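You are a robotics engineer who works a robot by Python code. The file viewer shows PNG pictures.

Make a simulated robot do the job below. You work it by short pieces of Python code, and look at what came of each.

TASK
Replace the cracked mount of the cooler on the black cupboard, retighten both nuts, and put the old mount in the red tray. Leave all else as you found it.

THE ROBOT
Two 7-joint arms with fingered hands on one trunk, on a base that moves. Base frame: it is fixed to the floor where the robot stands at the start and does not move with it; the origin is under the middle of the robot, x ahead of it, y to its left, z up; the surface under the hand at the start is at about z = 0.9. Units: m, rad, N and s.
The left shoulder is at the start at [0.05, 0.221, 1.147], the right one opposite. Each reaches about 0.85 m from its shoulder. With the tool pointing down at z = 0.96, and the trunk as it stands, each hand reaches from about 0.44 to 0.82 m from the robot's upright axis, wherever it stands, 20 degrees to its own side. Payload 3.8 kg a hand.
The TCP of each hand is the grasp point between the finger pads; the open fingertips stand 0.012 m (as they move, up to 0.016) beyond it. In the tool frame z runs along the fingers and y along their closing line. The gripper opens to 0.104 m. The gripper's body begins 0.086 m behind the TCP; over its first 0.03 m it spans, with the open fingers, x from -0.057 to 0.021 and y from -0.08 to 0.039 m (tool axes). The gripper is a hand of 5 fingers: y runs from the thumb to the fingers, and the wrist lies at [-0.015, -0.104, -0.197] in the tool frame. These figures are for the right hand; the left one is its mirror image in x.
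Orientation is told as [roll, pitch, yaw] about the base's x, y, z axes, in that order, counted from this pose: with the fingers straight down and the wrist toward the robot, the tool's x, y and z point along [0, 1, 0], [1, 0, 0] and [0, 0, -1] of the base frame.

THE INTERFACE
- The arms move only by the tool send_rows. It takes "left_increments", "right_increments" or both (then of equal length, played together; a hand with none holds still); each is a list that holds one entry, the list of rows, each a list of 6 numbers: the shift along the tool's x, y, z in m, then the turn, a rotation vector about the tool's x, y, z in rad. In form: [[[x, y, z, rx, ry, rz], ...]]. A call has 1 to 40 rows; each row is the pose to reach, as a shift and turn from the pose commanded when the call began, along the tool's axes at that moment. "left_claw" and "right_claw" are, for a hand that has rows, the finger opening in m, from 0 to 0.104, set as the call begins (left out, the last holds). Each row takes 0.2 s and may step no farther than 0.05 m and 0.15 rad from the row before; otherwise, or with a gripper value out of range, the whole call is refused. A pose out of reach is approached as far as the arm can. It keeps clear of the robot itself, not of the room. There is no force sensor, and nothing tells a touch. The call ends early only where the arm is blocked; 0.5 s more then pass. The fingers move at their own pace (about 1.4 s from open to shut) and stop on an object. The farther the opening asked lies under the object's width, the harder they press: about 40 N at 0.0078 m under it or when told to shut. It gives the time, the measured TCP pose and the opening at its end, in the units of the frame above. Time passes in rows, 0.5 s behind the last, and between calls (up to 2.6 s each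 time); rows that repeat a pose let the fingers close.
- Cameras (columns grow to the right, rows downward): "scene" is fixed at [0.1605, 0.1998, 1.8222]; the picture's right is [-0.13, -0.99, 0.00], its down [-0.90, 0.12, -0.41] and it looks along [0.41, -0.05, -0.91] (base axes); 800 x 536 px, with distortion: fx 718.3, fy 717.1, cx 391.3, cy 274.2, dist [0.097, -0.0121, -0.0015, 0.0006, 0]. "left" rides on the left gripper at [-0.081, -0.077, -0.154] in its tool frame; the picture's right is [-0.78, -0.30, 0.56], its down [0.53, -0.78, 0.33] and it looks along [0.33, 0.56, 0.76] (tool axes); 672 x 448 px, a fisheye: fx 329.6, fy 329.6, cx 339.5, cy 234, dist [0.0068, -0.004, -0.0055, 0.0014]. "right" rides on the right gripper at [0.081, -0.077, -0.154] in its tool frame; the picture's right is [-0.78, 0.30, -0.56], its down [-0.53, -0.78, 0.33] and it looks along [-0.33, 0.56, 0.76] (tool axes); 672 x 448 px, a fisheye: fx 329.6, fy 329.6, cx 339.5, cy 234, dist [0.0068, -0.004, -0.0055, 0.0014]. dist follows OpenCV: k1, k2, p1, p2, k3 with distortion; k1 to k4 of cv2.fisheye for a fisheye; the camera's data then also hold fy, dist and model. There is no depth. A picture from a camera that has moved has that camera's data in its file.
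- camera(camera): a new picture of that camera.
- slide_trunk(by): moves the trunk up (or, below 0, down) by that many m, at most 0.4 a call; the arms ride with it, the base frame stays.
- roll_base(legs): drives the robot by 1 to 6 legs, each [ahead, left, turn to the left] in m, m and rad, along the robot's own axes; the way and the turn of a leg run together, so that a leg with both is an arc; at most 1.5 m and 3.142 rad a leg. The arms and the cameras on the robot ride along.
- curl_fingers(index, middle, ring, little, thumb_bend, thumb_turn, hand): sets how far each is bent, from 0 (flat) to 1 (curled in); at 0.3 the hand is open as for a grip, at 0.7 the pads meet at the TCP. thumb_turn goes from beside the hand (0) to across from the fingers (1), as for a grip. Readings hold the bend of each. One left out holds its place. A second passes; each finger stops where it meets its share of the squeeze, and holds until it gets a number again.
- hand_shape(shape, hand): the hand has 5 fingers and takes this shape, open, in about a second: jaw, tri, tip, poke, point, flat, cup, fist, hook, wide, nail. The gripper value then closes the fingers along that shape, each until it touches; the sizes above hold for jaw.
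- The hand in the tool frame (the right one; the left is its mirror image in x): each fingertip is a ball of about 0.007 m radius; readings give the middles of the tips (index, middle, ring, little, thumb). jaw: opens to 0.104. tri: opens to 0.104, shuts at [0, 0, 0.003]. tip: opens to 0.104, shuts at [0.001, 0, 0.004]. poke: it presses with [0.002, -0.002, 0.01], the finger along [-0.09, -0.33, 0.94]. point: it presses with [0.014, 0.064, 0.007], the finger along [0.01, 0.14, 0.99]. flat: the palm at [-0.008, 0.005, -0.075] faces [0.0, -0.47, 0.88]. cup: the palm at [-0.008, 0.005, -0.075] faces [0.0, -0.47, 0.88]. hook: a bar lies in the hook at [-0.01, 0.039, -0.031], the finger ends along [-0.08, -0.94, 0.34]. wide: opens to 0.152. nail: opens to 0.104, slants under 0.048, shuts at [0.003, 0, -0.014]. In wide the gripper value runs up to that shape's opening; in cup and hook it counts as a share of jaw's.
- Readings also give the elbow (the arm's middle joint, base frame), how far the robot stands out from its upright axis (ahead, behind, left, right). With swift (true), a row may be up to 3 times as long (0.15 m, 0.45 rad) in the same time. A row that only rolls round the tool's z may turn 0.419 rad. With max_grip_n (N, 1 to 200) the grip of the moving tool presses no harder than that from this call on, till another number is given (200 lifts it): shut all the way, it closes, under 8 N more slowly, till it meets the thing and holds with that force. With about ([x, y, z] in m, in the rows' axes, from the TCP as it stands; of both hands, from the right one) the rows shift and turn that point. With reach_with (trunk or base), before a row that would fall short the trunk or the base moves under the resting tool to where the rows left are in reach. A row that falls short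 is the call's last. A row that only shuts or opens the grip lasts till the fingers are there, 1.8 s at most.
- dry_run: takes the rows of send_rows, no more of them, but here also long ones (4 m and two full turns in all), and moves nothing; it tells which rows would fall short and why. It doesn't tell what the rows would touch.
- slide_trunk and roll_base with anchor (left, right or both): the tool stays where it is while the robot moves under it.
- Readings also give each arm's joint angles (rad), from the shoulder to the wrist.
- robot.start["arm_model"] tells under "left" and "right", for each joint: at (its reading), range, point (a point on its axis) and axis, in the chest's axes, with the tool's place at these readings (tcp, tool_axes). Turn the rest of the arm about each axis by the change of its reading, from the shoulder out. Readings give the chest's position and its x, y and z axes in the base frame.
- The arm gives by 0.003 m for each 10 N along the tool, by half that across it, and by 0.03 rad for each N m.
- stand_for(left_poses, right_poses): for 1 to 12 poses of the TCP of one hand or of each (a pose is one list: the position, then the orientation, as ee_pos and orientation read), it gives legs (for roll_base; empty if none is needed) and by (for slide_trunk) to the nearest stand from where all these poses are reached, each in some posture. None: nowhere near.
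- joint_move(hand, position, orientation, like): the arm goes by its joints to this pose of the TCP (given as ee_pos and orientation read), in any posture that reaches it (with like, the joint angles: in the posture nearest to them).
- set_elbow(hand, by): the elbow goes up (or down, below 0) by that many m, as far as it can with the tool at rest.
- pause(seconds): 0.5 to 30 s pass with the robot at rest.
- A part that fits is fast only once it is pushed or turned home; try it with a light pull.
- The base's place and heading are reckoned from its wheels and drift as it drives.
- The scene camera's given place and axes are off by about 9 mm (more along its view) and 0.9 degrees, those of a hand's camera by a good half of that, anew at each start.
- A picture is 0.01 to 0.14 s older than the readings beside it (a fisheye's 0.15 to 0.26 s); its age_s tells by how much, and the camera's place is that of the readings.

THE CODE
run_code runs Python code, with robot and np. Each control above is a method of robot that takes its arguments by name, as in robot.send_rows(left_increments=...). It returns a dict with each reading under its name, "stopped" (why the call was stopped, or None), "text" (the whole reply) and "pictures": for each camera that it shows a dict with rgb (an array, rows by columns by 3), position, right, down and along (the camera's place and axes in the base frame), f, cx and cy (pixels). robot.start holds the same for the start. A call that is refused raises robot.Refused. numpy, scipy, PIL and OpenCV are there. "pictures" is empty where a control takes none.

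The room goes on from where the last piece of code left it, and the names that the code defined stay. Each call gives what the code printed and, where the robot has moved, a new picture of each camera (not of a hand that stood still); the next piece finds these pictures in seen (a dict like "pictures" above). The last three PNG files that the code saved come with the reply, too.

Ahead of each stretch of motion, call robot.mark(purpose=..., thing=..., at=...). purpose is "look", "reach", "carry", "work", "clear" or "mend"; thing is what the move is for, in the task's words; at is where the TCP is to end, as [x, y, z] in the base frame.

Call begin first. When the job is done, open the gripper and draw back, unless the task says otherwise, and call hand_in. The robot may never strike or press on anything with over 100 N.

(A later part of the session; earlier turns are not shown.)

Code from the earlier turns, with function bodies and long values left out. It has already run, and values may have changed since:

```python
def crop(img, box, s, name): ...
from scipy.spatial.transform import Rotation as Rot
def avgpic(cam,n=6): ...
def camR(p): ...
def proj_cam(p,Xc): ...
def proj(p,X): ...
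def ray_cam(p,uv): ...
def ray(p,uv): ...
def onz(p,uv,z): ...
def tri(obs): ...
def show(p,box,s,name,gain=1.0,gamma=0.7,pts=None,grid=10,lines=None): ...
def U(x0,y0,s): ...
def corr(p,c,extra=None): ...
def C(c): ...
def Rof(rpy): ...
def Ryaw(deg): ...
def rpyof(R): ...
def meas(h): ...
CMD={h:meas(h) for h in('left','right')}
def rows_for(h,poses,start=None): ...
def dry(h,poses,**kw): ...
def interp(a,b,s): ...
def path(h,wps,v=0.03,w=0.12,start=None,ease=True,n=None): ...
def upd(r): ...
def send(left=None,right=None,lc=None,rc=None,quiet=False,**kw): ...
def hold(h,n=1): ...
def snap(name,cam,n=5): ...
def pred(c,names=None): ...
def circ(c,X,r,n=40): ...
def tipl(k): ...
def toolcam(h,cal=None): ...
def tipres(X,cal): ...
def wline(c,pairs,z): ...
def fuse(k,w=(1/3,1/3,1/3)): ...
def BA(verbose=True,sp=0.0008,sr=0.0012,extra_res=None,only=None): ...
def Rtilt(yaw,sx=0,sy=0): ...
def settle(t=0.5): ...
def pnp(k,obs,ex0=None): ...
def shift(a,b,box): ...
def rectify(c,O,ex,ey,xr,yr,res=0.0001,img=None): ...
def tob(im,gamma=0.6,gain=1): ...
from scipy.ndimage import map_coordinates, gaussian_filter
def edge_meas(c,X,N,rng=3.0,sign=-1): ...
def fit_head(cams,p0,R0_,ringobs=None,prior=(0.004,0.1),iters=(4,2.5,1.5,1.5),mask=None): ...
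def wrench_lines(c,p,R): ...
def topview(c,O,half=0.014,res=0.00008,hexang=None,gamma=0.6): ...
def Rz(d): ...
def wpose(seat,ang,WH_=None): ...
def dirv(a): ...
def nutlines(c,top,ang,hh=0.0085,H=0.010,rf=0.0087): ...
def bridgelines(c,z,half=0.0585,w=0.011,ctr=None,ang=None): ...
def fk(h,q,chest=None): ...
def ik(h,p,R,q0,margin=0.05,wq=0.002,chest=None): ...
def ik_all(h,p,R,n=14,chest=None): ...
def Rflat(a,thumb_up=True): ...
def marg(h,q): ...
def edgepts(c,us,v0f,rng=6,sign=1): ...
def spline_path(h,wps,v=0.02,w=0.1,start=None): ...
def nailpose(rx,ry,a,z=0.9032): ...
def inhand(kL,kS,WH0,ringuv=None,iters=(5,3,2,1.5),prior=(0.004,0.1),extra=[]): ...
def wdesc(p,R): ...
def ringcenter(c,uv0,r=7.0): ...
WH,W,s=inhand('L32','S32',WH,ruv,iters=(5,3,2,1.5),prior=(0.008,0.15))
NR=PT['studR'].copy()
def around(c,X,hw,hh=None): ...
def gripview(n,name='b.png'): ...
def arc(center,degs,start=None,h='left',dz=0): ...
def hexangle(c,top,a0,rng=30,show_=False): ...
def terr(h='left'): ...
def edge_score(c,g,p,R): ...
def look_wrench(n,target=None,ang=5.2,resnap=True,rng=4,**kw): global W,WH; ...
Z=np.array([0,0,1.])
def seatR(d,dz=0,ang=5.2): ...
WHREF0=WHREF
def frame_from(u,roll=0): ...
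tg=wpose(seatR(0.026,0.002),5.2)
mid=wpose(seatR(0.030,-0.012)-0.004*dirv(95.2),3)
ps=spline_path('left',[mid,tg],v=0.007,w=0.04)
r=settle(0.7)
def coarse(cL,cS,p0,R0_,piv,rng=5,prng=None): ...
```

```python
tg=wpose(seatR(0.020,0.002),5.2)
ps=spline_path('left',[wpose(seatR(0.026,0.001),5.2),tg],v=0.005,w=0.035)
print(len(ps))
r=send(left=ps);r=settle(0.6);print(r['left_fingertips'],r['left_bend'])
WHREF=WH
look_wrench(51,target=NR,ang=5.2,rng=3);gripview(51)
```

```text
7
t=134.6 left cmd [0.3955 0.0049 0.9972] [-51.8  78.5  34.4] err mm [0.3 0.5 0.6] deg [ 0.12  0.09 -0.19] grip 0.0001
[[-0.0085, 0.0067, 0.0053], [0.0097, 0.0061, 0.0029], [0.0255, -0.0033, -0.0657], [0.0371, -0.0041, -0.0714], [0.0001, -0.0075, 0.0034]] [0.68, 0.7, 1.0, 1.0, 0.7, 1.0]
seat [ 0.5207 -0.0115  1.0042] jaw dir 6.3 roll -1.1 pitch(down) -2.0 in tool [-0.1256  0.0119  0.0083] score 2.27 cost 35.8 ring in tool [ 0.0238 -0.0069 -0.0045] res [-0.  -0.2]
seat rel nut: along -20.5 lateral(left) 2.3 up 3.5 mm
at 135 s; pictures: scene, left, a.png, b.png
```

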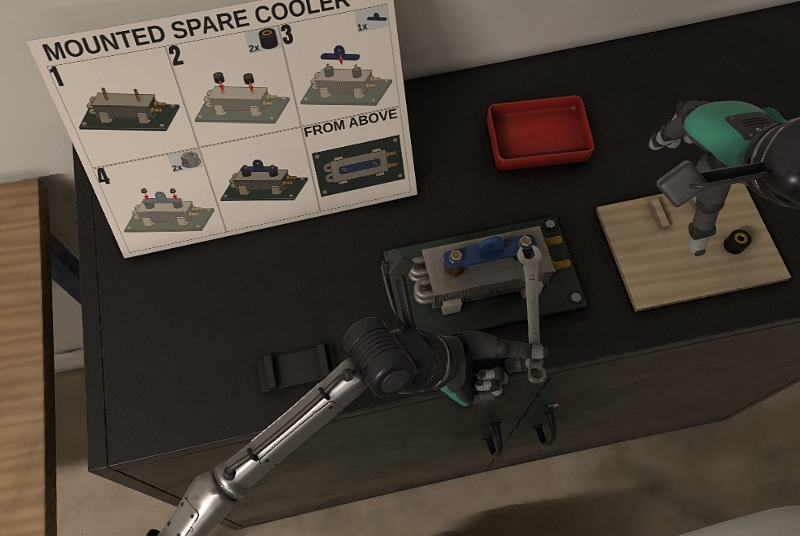

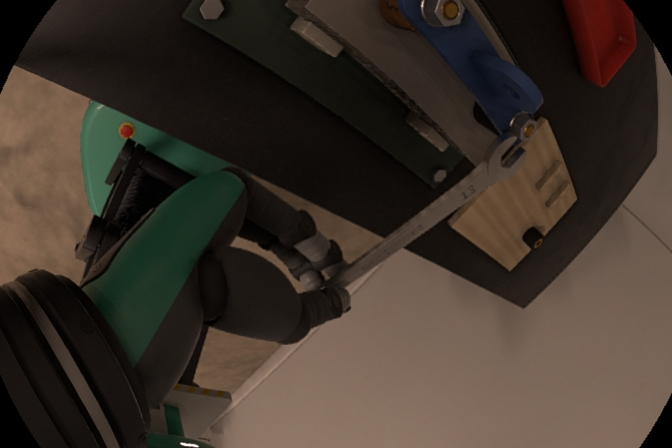

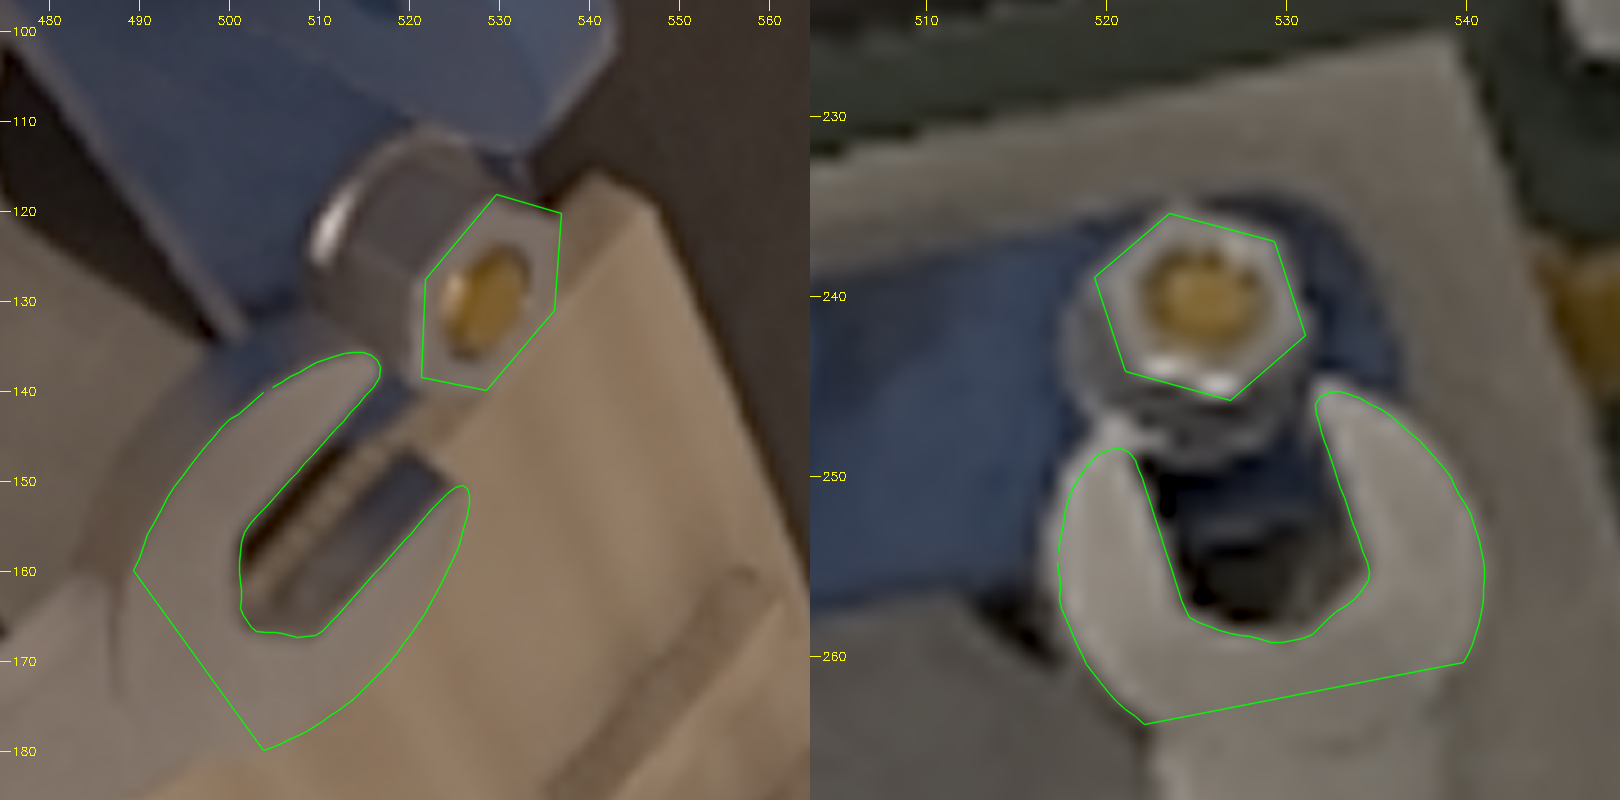

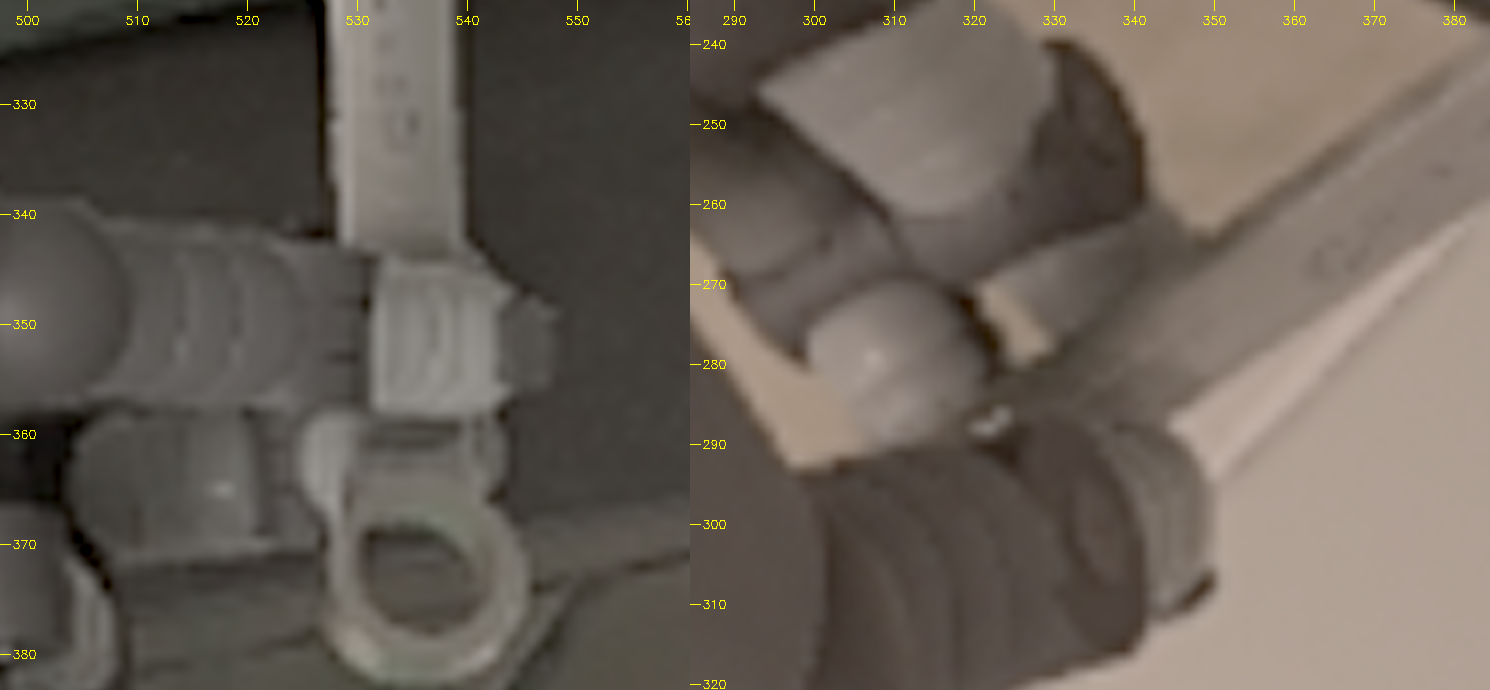

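```python
WH=(np.array([-0.1258,0.0126,0.0090]),Rot.from_matrix(np.array([WH[1],WH[1],WHREF[1]])).mean().as_matrix())
tg=wpose(seatR(-0.0003,0.0012),5.2)
ps=spline_path('left',[wpose(seatR(0.016,0.0012),5.2),tg],v=0.003,w=0.02)
robot.mark(purpose='work',thing='spanner onto the right nut',at=[float(x) for x in tg[0]])
r=send(left=ps);r=settle(0.5);print(r['left_fingertips'],r['left_bend'])
WHREF=WH
look_wrench(52,target=NR,ang=5.2,rng=3);gripview(52)
```

```text
t=137.3 left cmd [0.4163 0.0068 0.9976] [-44.2  78.9  41.1] err mm [0.2 1.9 0.5] deg [ 0.06 -0.15 -0.27] grip 0.0001
[[-0.0107, 0.0066, 0.0036], [0.0096, 0.0074, 0.0038], [0.0255, -0.0033, -0.0657], [0.0371, -0.0041, -0.0714], [0.0001, -0.0075, 0.0034]] [0.7, 0.7, 1.0, 1.0, 0.7, 1.0]
seat [ 0.5454 -0.0068  1.013 ] jaw dir 8.2 roll 6.6 pitch(down) -7.8 in tool [-0.1307  0.002   0.002 ] score 1.37 cost 61.5 ring in tool [ 0.0205  0.0007 -0.0012] res [0.1 2.3]
seat rel nut: along 4.5 lateral(left) 4.8 up 12.3 mm
at 138 s; pictures: scene, left, a.png, b.png
```

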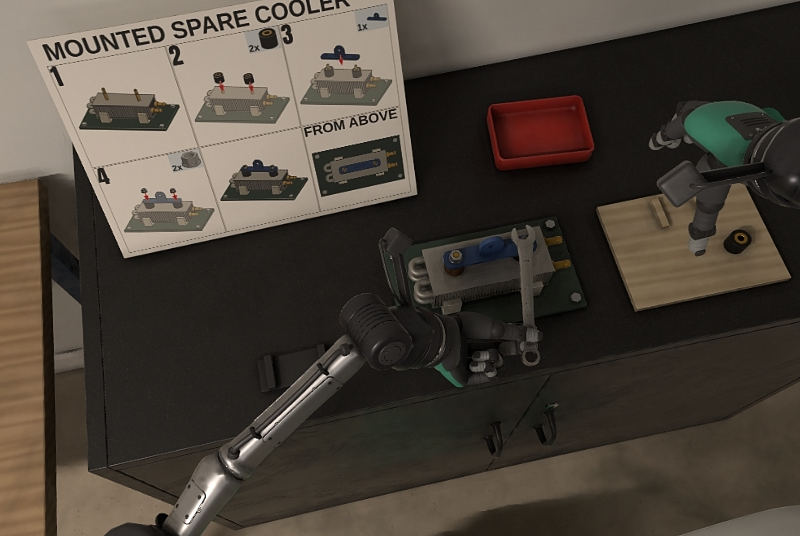

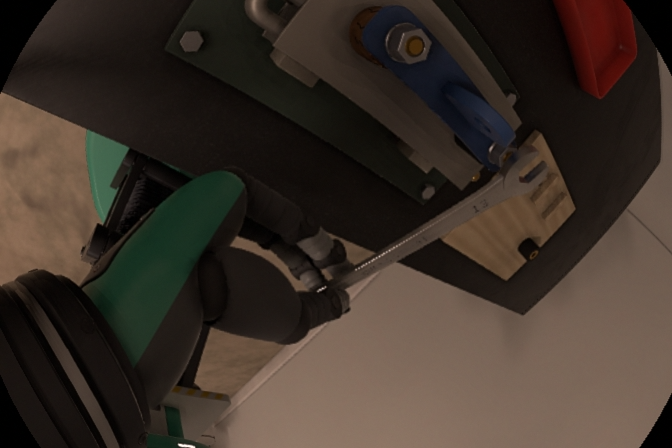

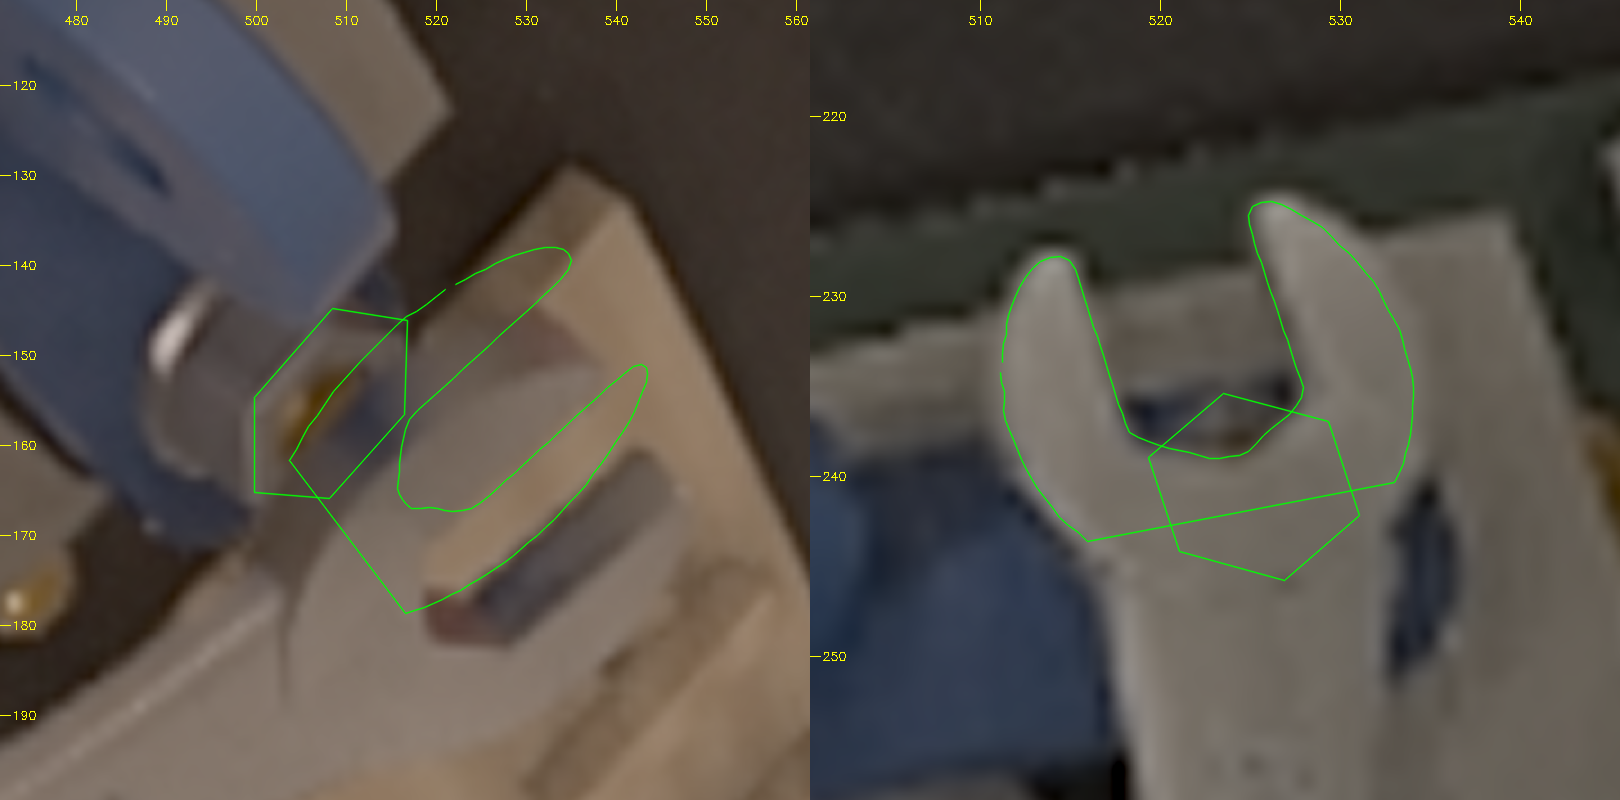

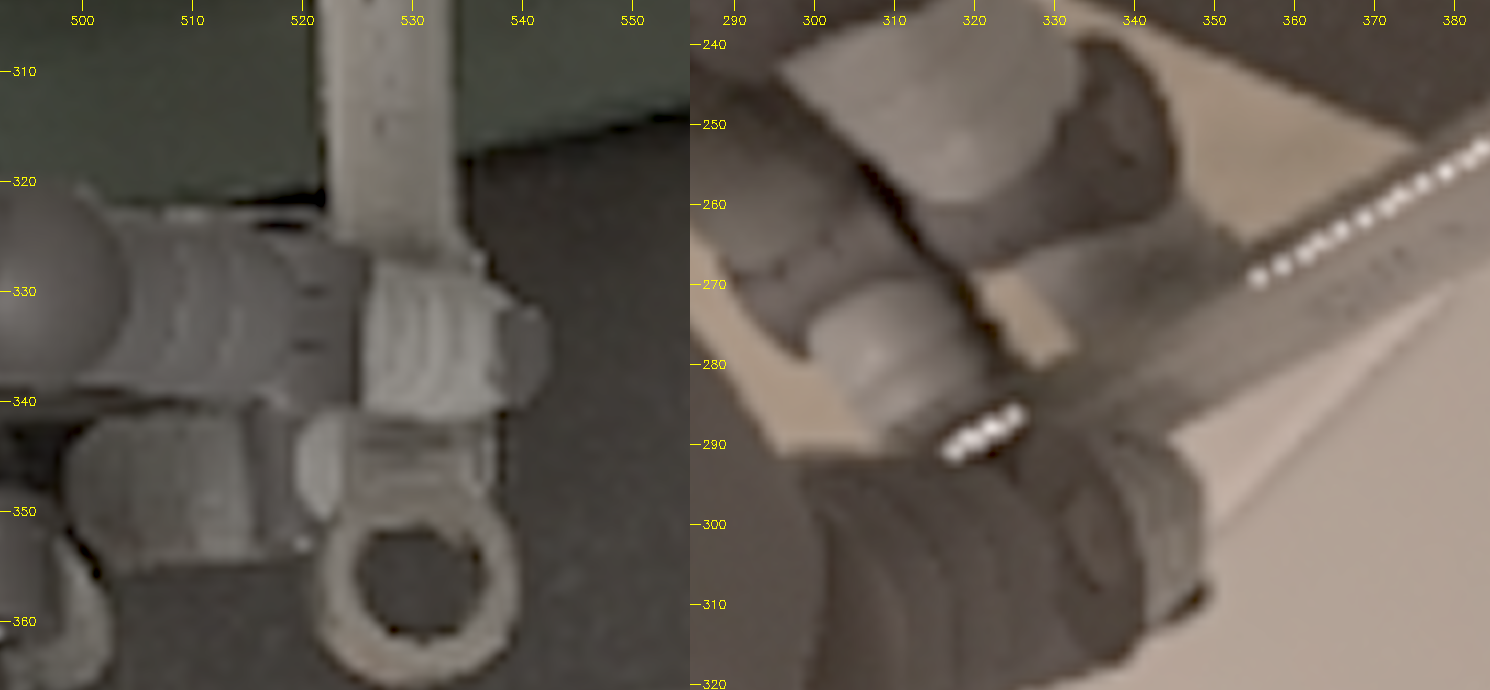

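```python
WHREF=(np.array([-0.127,-0.001,0.004]),WHREF0[1])
look_wrench(52,target=NR,ang=5.2,rng=3,resnap=False)
```

```text
seat [ 0.5401 -0.0046  1.0224] jaw dir 8.6 roll 0.6 pitch(down) -9.7 in tool [-0.1264 -0.0078 -0.001 ] score 1.88 cost 39.0 ring in tool [ 0.0247 -0.0042 -0.0032] res [ 0.  -0.5]
seat rel nut: along -0.6 lateral(left) 7.4 up 21.7 mm
at 138 s; pictures: a.png
```

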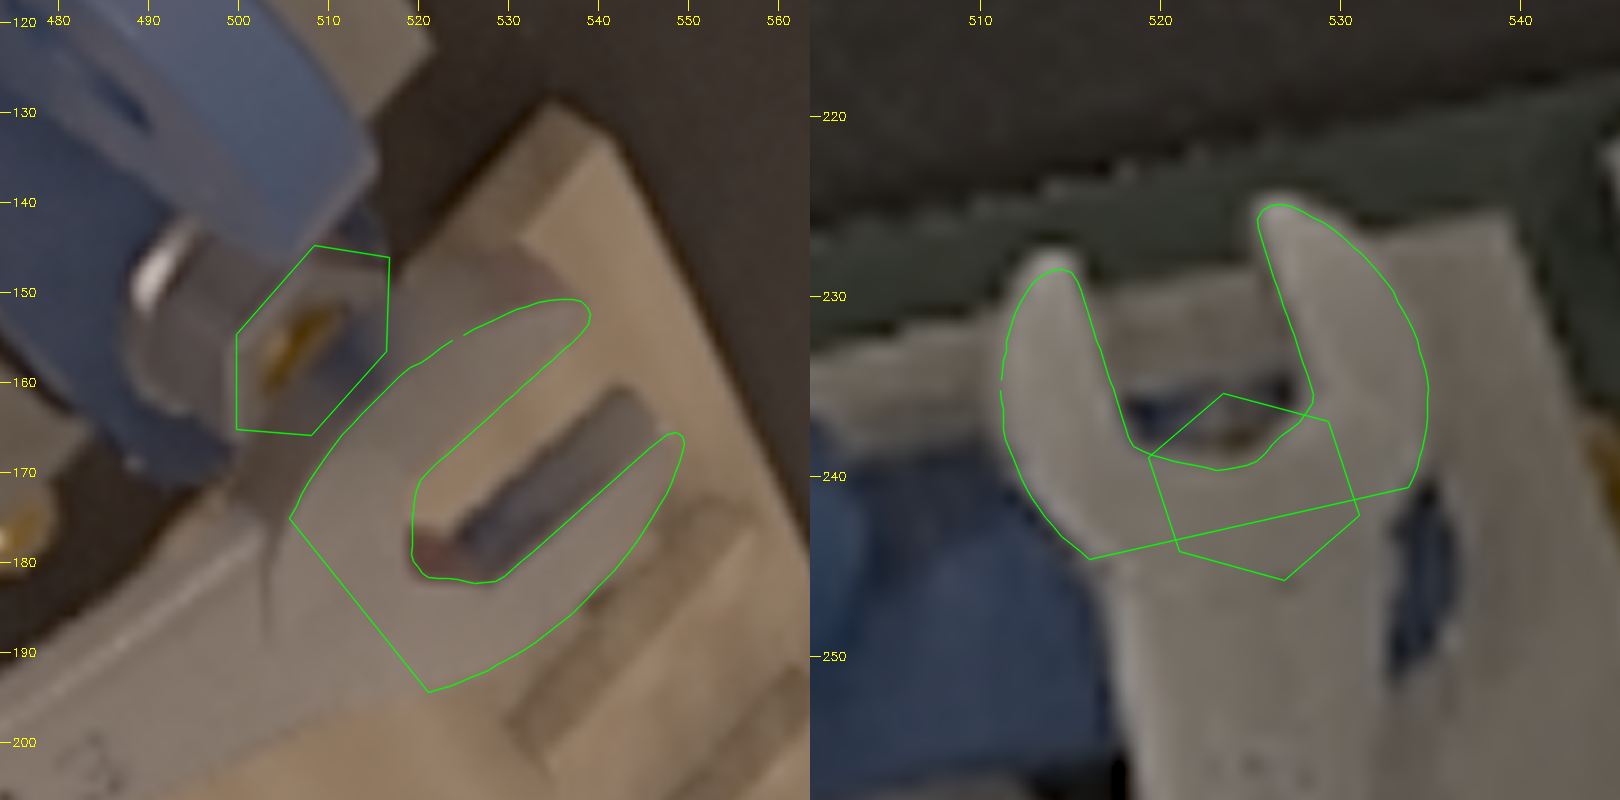

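```python
for n in (53,54,55):
    r=settle(0.5);print(r['t'],np.round(np.array(r['left_fingertips'])[[0,1,4]]*1000,1).tolist(),r['left_bend'],r['left_grip_width'])
    WHREF=WH
    look_wrench(n,target=NR,ang=5.2,rng=3)
```

```text
138.3 [[-10.7, 6.6, 3.6], [9.6, 7.4, 3.8], [0.1, -7.5, 3.4]] [0.7, 0.7, 1.0, 1.0, 0.7, 1.0] 0.0001
seat [ 0.5402 -0.0046  1.0224] jaw dir 8.7 roll 0.7 pitch(down) -10.0 in tool [-0.1266 -0.0078 -0.0011] score 1.86 cost 42.3 ring in tool [ 0.0245 -0.0034 -0.0029] res [ 0.  -0.6]
seat rel nut: along -0.5 lateral(left) 7.4 up 21.7 mm
138.8 [[-10.7, 6.6, 3.6], [9.6, 7.4, 3.8], [0.1, -7.5, 3.4]] [0.7, 0.7, 1.0, 1.0, 0.7, 1.0] 0.0001
seat [ 0.5402 -0.0044  1.0222] jaw dir 8.6 roll 0.9 pitch(down) -9.5 in tool [-0.1265 -0.0076 -0.0013] score 1.82 cost 41.8 ring in tool [ 0.0246 -0.0045 -0.0033] res [ 0.  -0.9]
seat rel nut: along -0.5 lateral(left) 7.6 up 21.5 mm
139.3 [[-10.7, 6.6, 3.6], [9.6, 7.4, 3.8], [0.1, -7.5, 3.4]] [0.7, 0.7, 1.0, 1.0, 0.7, 1.0] 0.0001
seat [ 0.5403 -0.0044  1.0222] jaw dir 8.6 roll 0.9 pitch(down) -9.6 in tool [-0.1267 -0.0075 -0.0013] score 1.82 cost 41.8 ring in tool [ 0.0245 -0.0042 -0.0033] res [ 0.  -0.7]
seat rel nut: along -0.3 lateral(left) 7.6 up 21.5 mm
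at 139 s; pictures: scene, a.png
```

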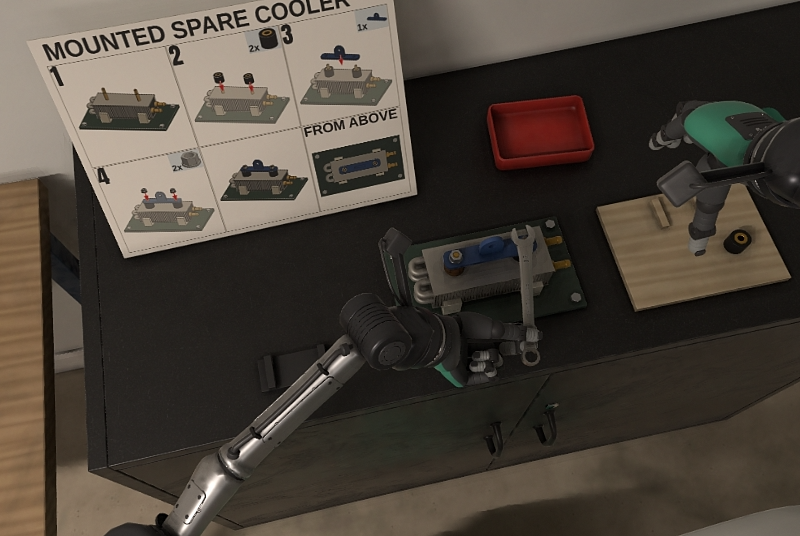

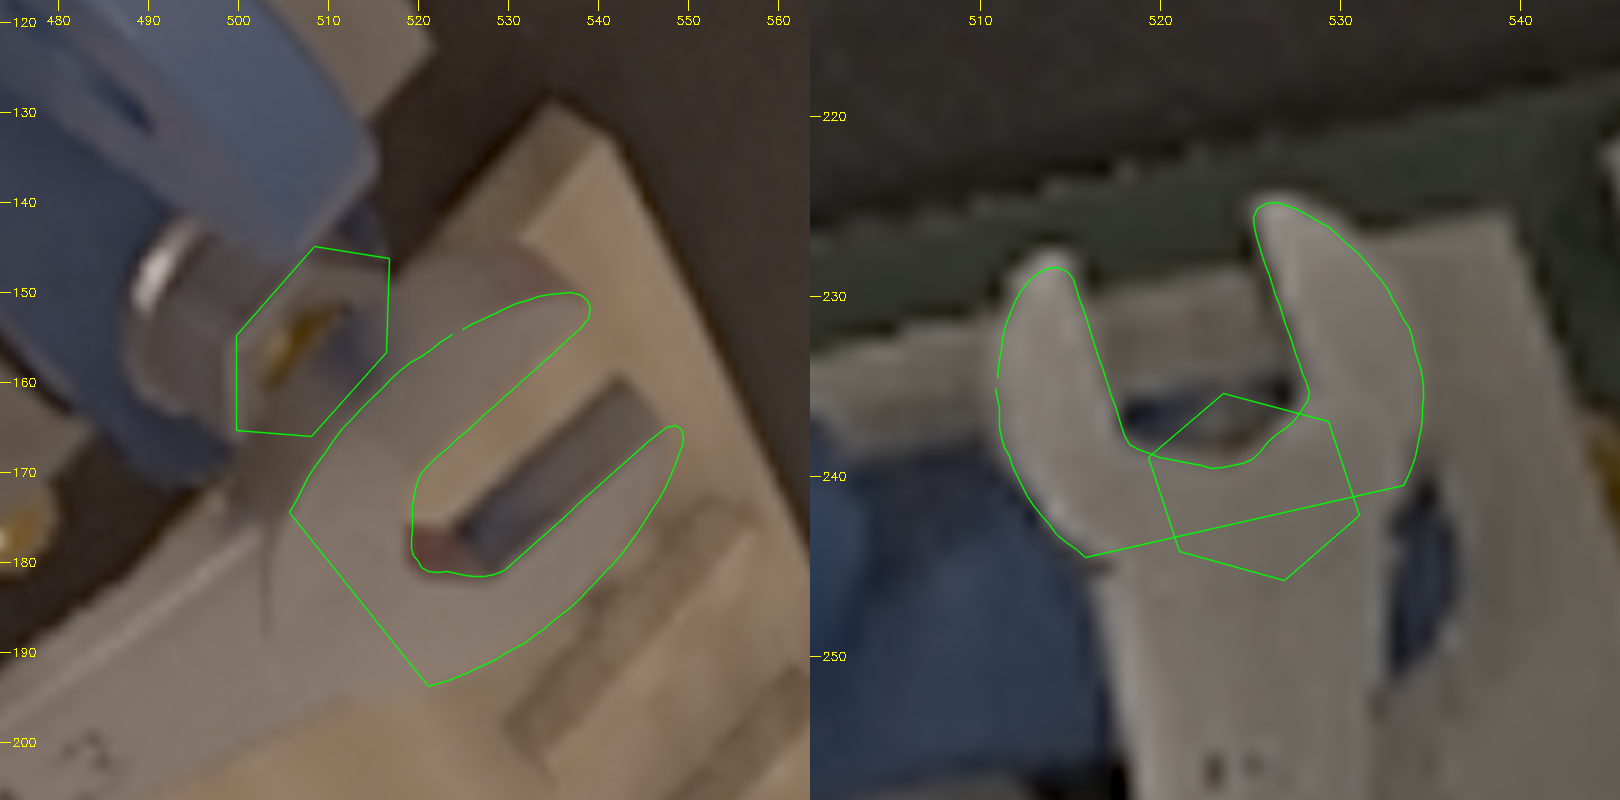

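```python
tg=wpose(seatR(0.018,0.001),5.2)
mid=interp(CMD['left'],tg,0.45);sm=seatR(0.017,0.013)+0.002*dirv(95.2);mid=(sm-mid[1]@WH[0],mid[1])
ps=spline_path('left',[mid,tg],v=0.006,w=0.035);print(len(ps))
robot.mark(purpose='mend',thing='spanner: line it up with the right nut again',at=[float(x) for x in tg[0]])
r=send(left=ps);r=settle(0.6);print(r['left_fingertips'],r['left_bend'])
WHREF=WH
look_wrench(56,target=NR,ang=5.2,rng=3)
```

```text
8
t=141.1 left cmd [0.3979 0.0049 0.9973] [14.7 82.5 96.1] err mm [0.2 1.7 0.9] deg [ 0.19 -0.1  -0.09] grip 0.0001
[[-0.0072, 0.0062, 0.0042], [0.009, 0.0059, 0.0036], [0.0255, -0.0033, -0.0657], [0.0371, -0.0041, -0.0714], [0.0001, -0.0075, 0.0034]] [0.7, 0.7, 1.0, 1.0, 0.7, 1.0]
seat [ 0.5224 -0.0157  0.996 ] jaw dir 4.6 roll -0.8 pitch(down) 1.9 in tool [-0.1261 -0.0031  0.0015] score 2.34 cost 43.9 ring in tool [ 0.025  -0.0045 -0.0026] res [-0.1 -0. ]
seat rel nut: along -19.2 lateral(left) -2.0 up -4.7 mm
at 142 s; pictures: scene, left, a.png
```

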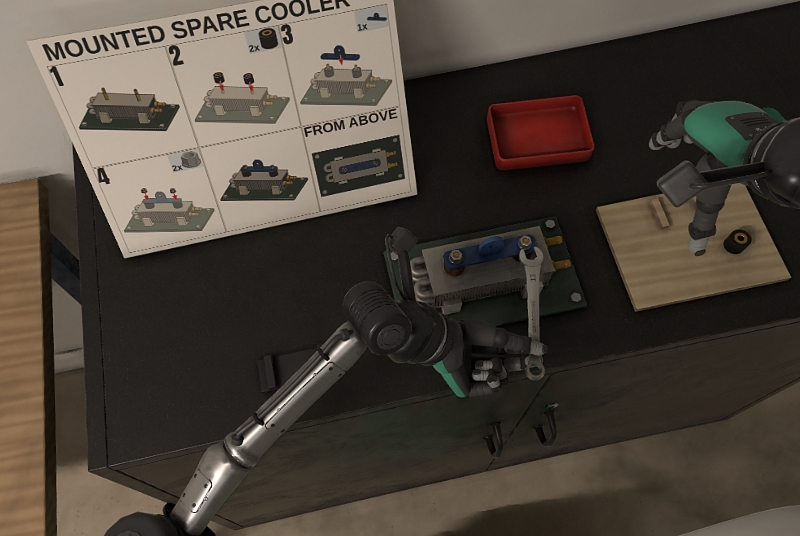

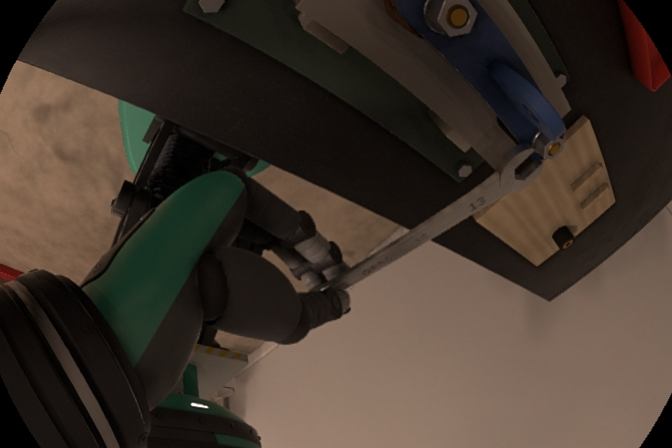

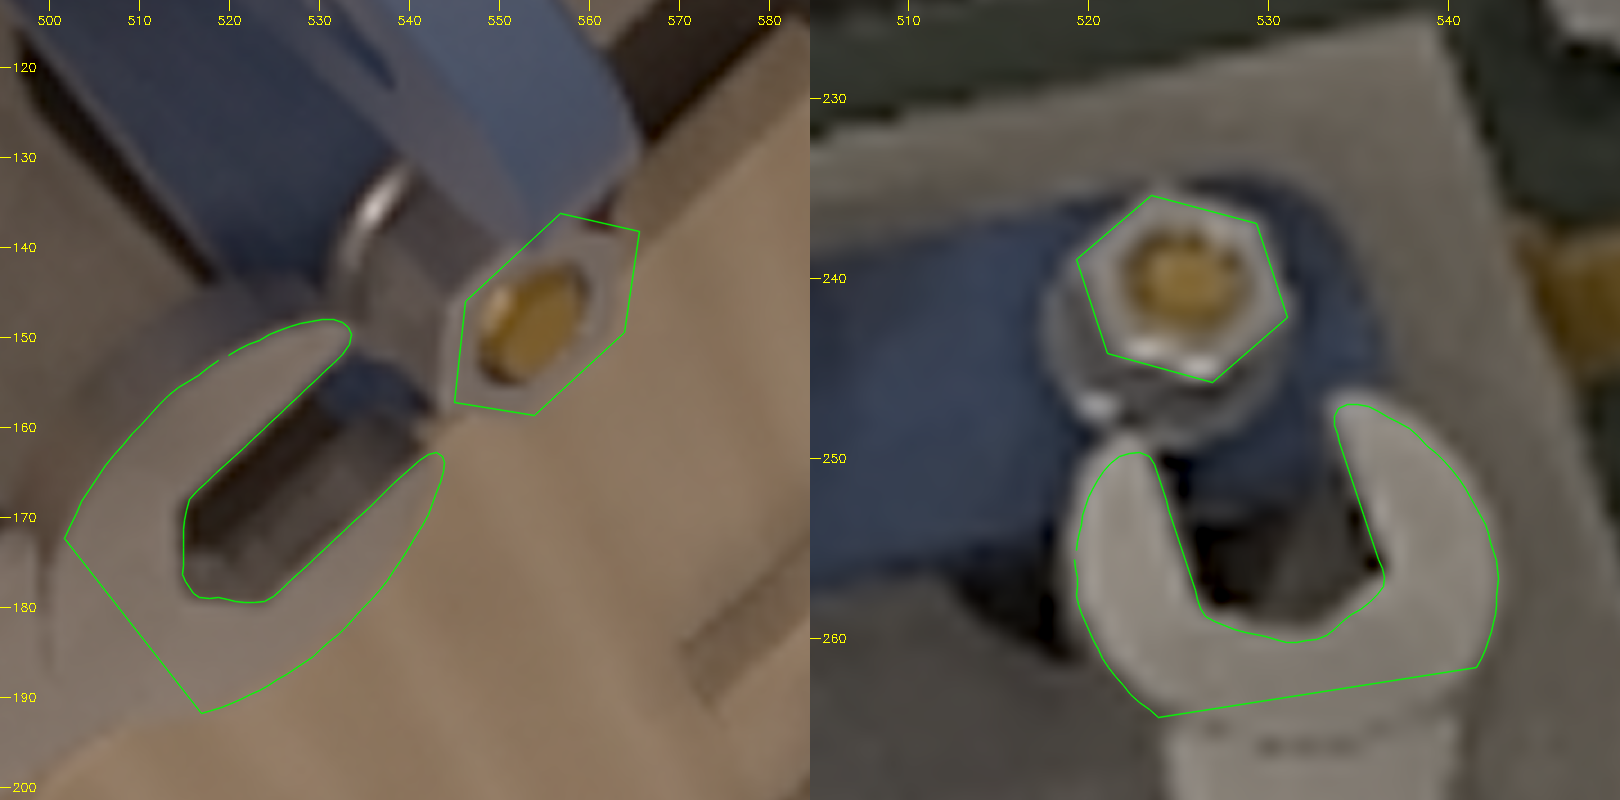

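```python
p0,R0_=CMD['left']
d1=0.0045*Z+0.002*dirv(95.2)
ps=spline_path('left',[(p0+d1+0.0005*dirv(5.2),R0_),(p0+d1+0.0045*dirv(5.2),R0_)],v=0.003)
robot.mark(purpose='work',thing='spanner onto the right nut',at=[float(x) for x in p0+d1+0.0195*dirv(5.2)])
r=send(left=ps);r=settle(0.5);print(r['left_fingertips'],r['left_bend'])
WHREF=WH
look_wrench(57,target=NR,ang=5.2,rng=2.5)
```

```text
t=143.0 left cmd [0.4022 0.0073 1.0018] [14.7 82.5 96.1] err mm [-0.   0.4  1.6] deg [ 0.07 -0.08  0.03] grip 0.0001
[[-0.0072, 0.0062, 0.0042], [0.009, 0.0059, 0.0036], [0.0255, -0.0033, -0.0657], [0.0371, -0.0041, -0.0714], [0.0001, -0.0075, 0.0034]] [0.7, 0.7, 1.0, 1.0, 0.7, 1.0]
seat [ 0.5266 -0.0138  0.9966] jaw dir 4.5 roll -1.2 pitch(down) 4.4 in tool [-0.1262  0.0007  0.0026] score 2.28 cost 36.7 ring in tool [ 0.0246 -0.0073 -0.0029] res [-0.  -0.5]
seat rel nut: along -14.8 lateral(left) -0.5 up -4.1 mm
at 144 s; pictures: scene, left, a.png
```

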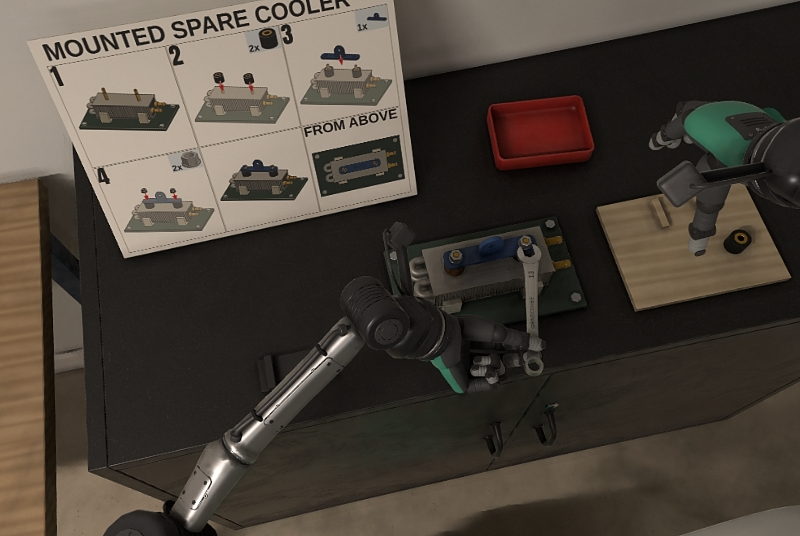

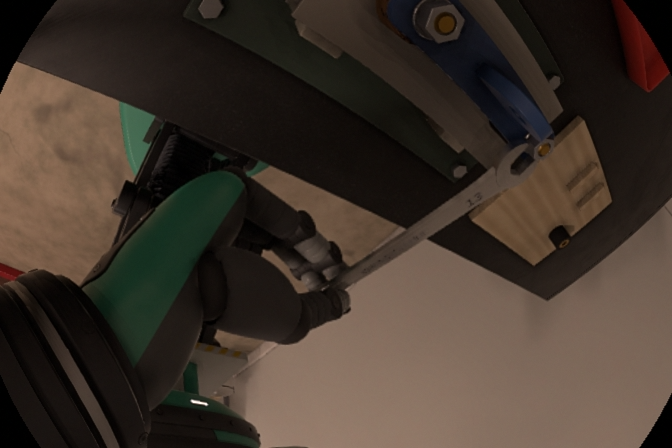

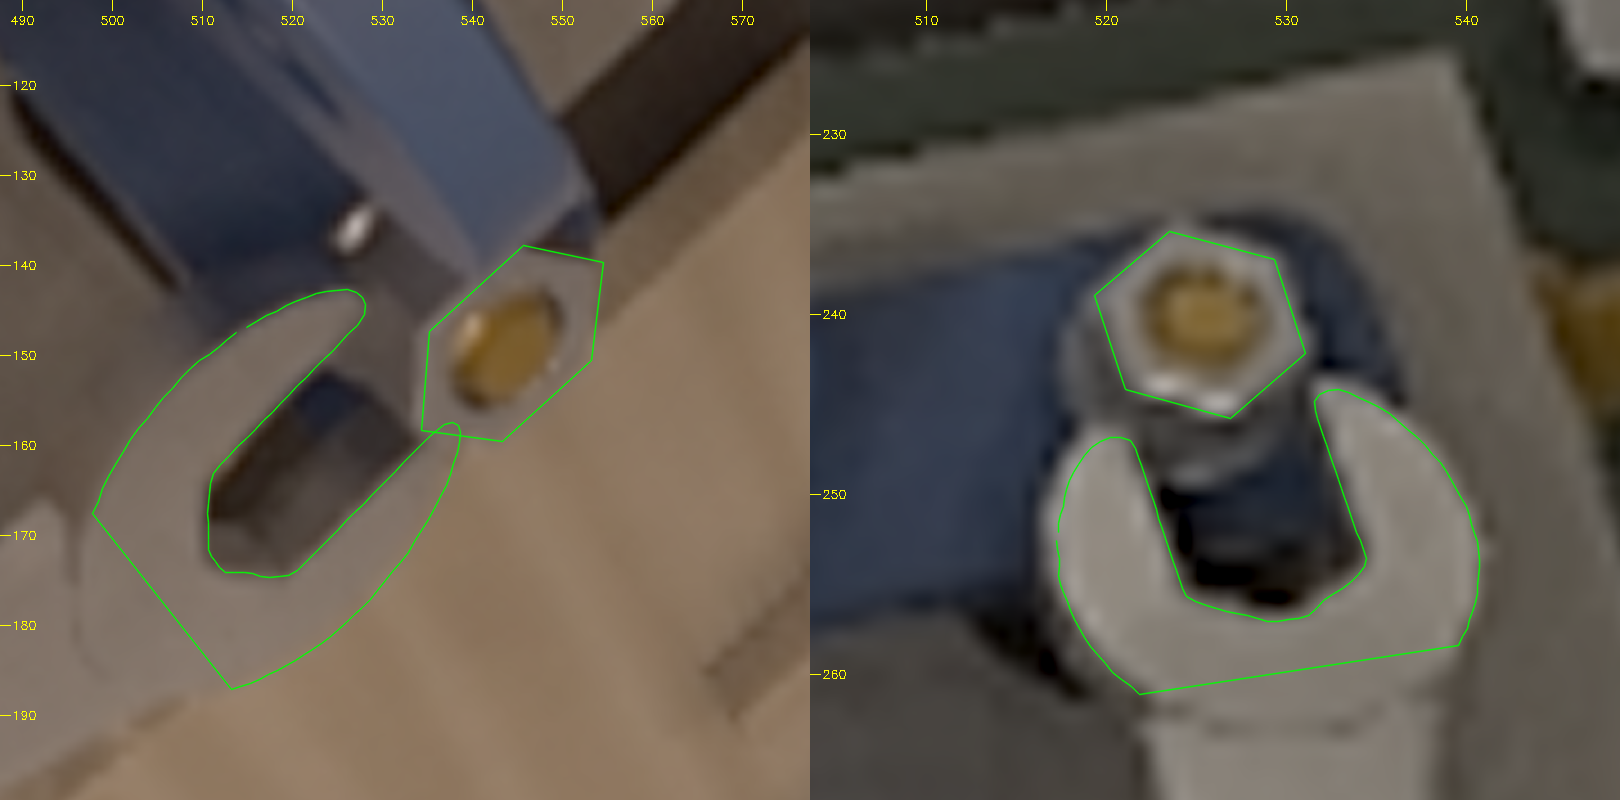

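```python
p0,R0_=CMD['left']
lat=dirv(95.2)
Rn=Rot.from_rotvec(-lat*np.radians(4.0)).as_matrix()@R0_
ps=spline_path('left',[(p0+0.0004*lat,Rn),(p0+0.0004*lat+0.0035*dirv(5.2),Rn)],v=0.003,w=0.03)
r=send(left=ps);r=settle(0.5);print(r['left_fingertips'],r['left_bend'])
WHREF=WH
look_wrench(58,target=NR,ang=5.2,rng=2.5)
```

```text
t=145.0 left cmd [0.4057 0.008  1.0018] [-13.5  81.5  68.1] err mm [-3.8  1.4  1.4] deg [ 0.29 -0.   -0.11] grip 0.0001
[[-0.0082, 0.0057, 0.0039], [0.0076, 0.0052, 0.0026], [0.0255, -0.0033, -0.0657], [0.0371, -0.0041, -0.0714], [0.0008, -0.0081, 0.0034]] [0.7, 0.71, 1.0, 1.0, 0.7, 1.0]
seat [ 0.5271 -0.0137  0.9968] jaw dir 3.9 roll 0.0 pitch(down) 3.9 in tool [-0.1231  0.0087  0.0048] score 2.43 cost 25.1 ring in tool [ 0.027  -0.0076 -0.0034] res [0.  0.1]
seat rel nut: along -14.3 lateral(left) -0.5 up -4.0 mm
at 146 s; pictures: scene, left, a.png
```

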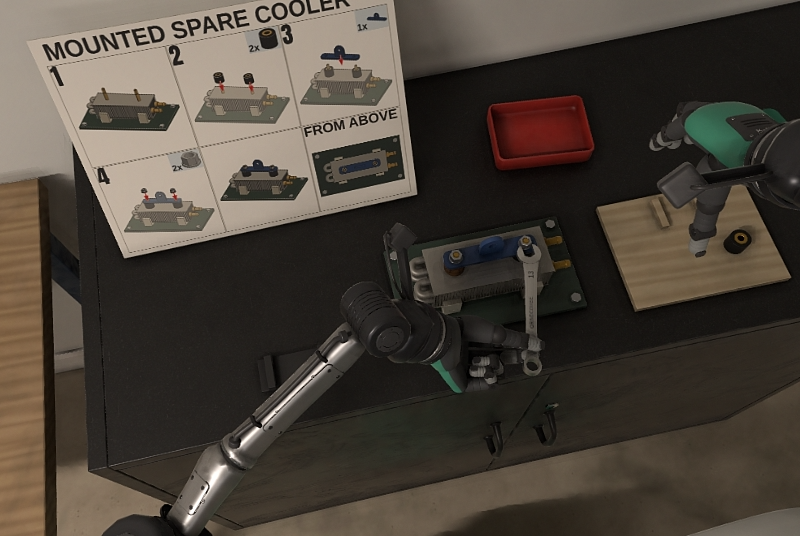

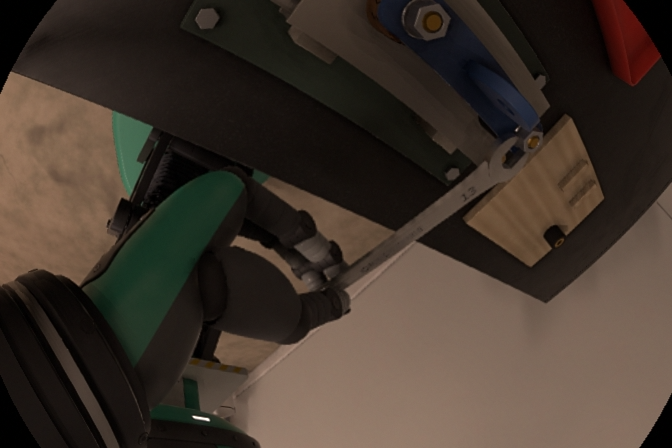

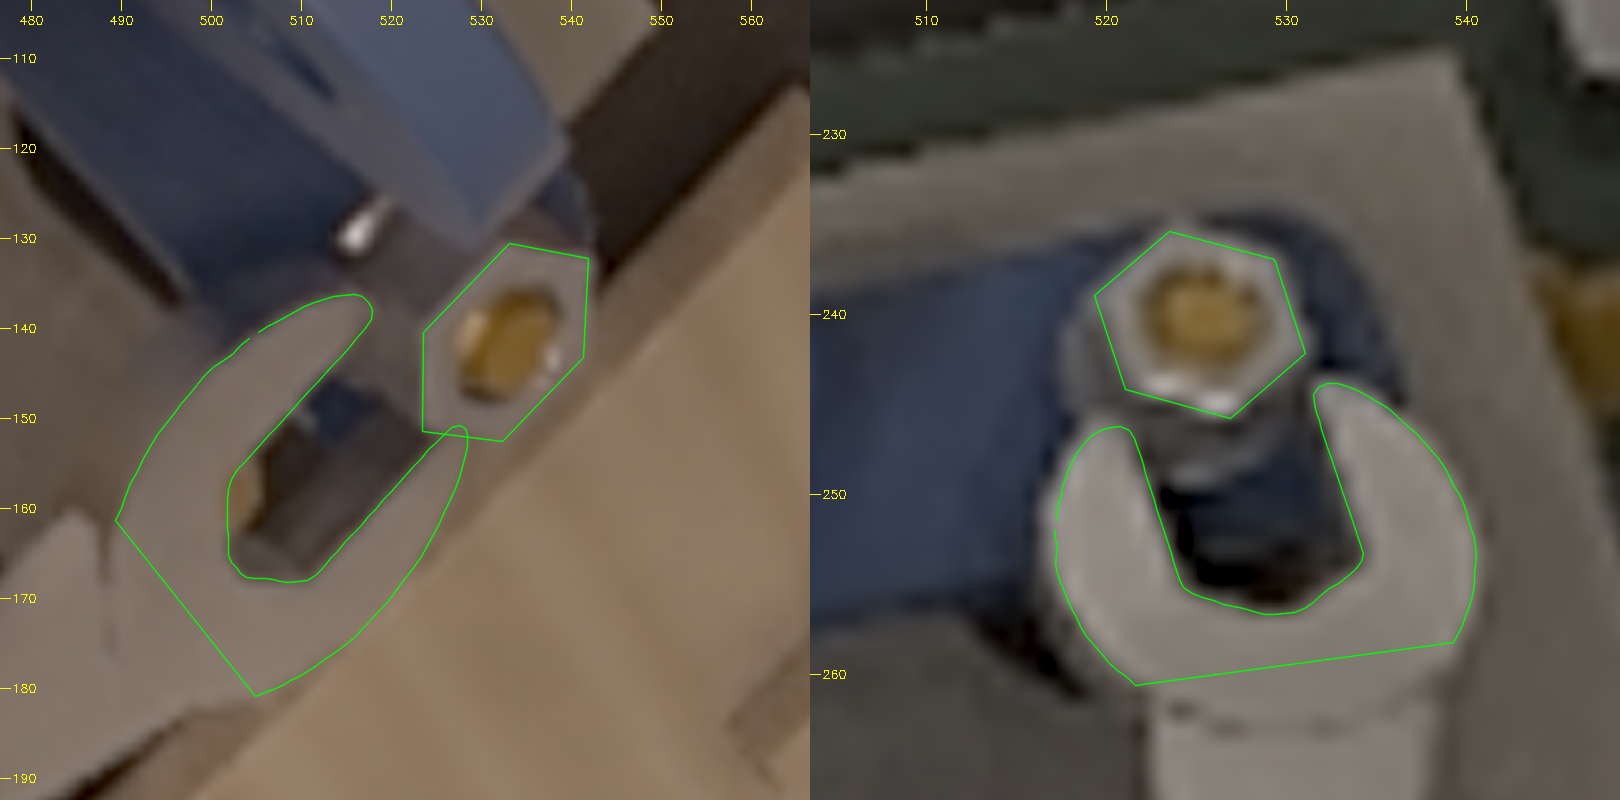

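```python
p0,R0_=CMD['left']
Rn=Rot.from_rotvec(-lat*np.radians(3.2)).as_matrix()@R0_
pb=p0-0.0045*dirv(5.2)
ps=spline_path('left',[(pb,R0_),(pb-0.0005*dirv(5.2),Rn)],v=0.004,w=0.03)
r=send(left=ps);r=settle(0.5);print(r['left_fingertips'],r['left_bend'])
WHREF=WH
look_wrench(59,target=NR,ang=5.2,rng=2.5)
```

```text
t=146.8 left cmd [0.4007 0.0075 1.0018] [-29.6  79.7  52.2] err mm [0.6 0.1 0.7] deg [-0.02  0.03 -0.04] grip 0.0001
[[-0.0082, 0.0057, 0.0039], [0.0082, 0.006, 0.0029], [0.0255, -0.0033, -0.0657], [0.0371, -0.0041, -0.0714], [-0.0002, -0.008, 0.0036]] [0.7, 0.7, 1.0, 1.0, 0.7, 1.0]
seat [ 0.5249 -0.0163  1.007 ] jaw dir 3.0 roll 2.0 pitch(down) -0.8 in tool [-0.1263  0.0052  0.006 ] score 2.32 cost 34.7 ring in tool [ 0.0241 -0.0065 -0.004 ] res [-0.1 -0.1]
seat rel nut: along -16.8 lateral(left) -2.8 up 6.3 mm
at 147 s; pictures: scene, left, a.png
```

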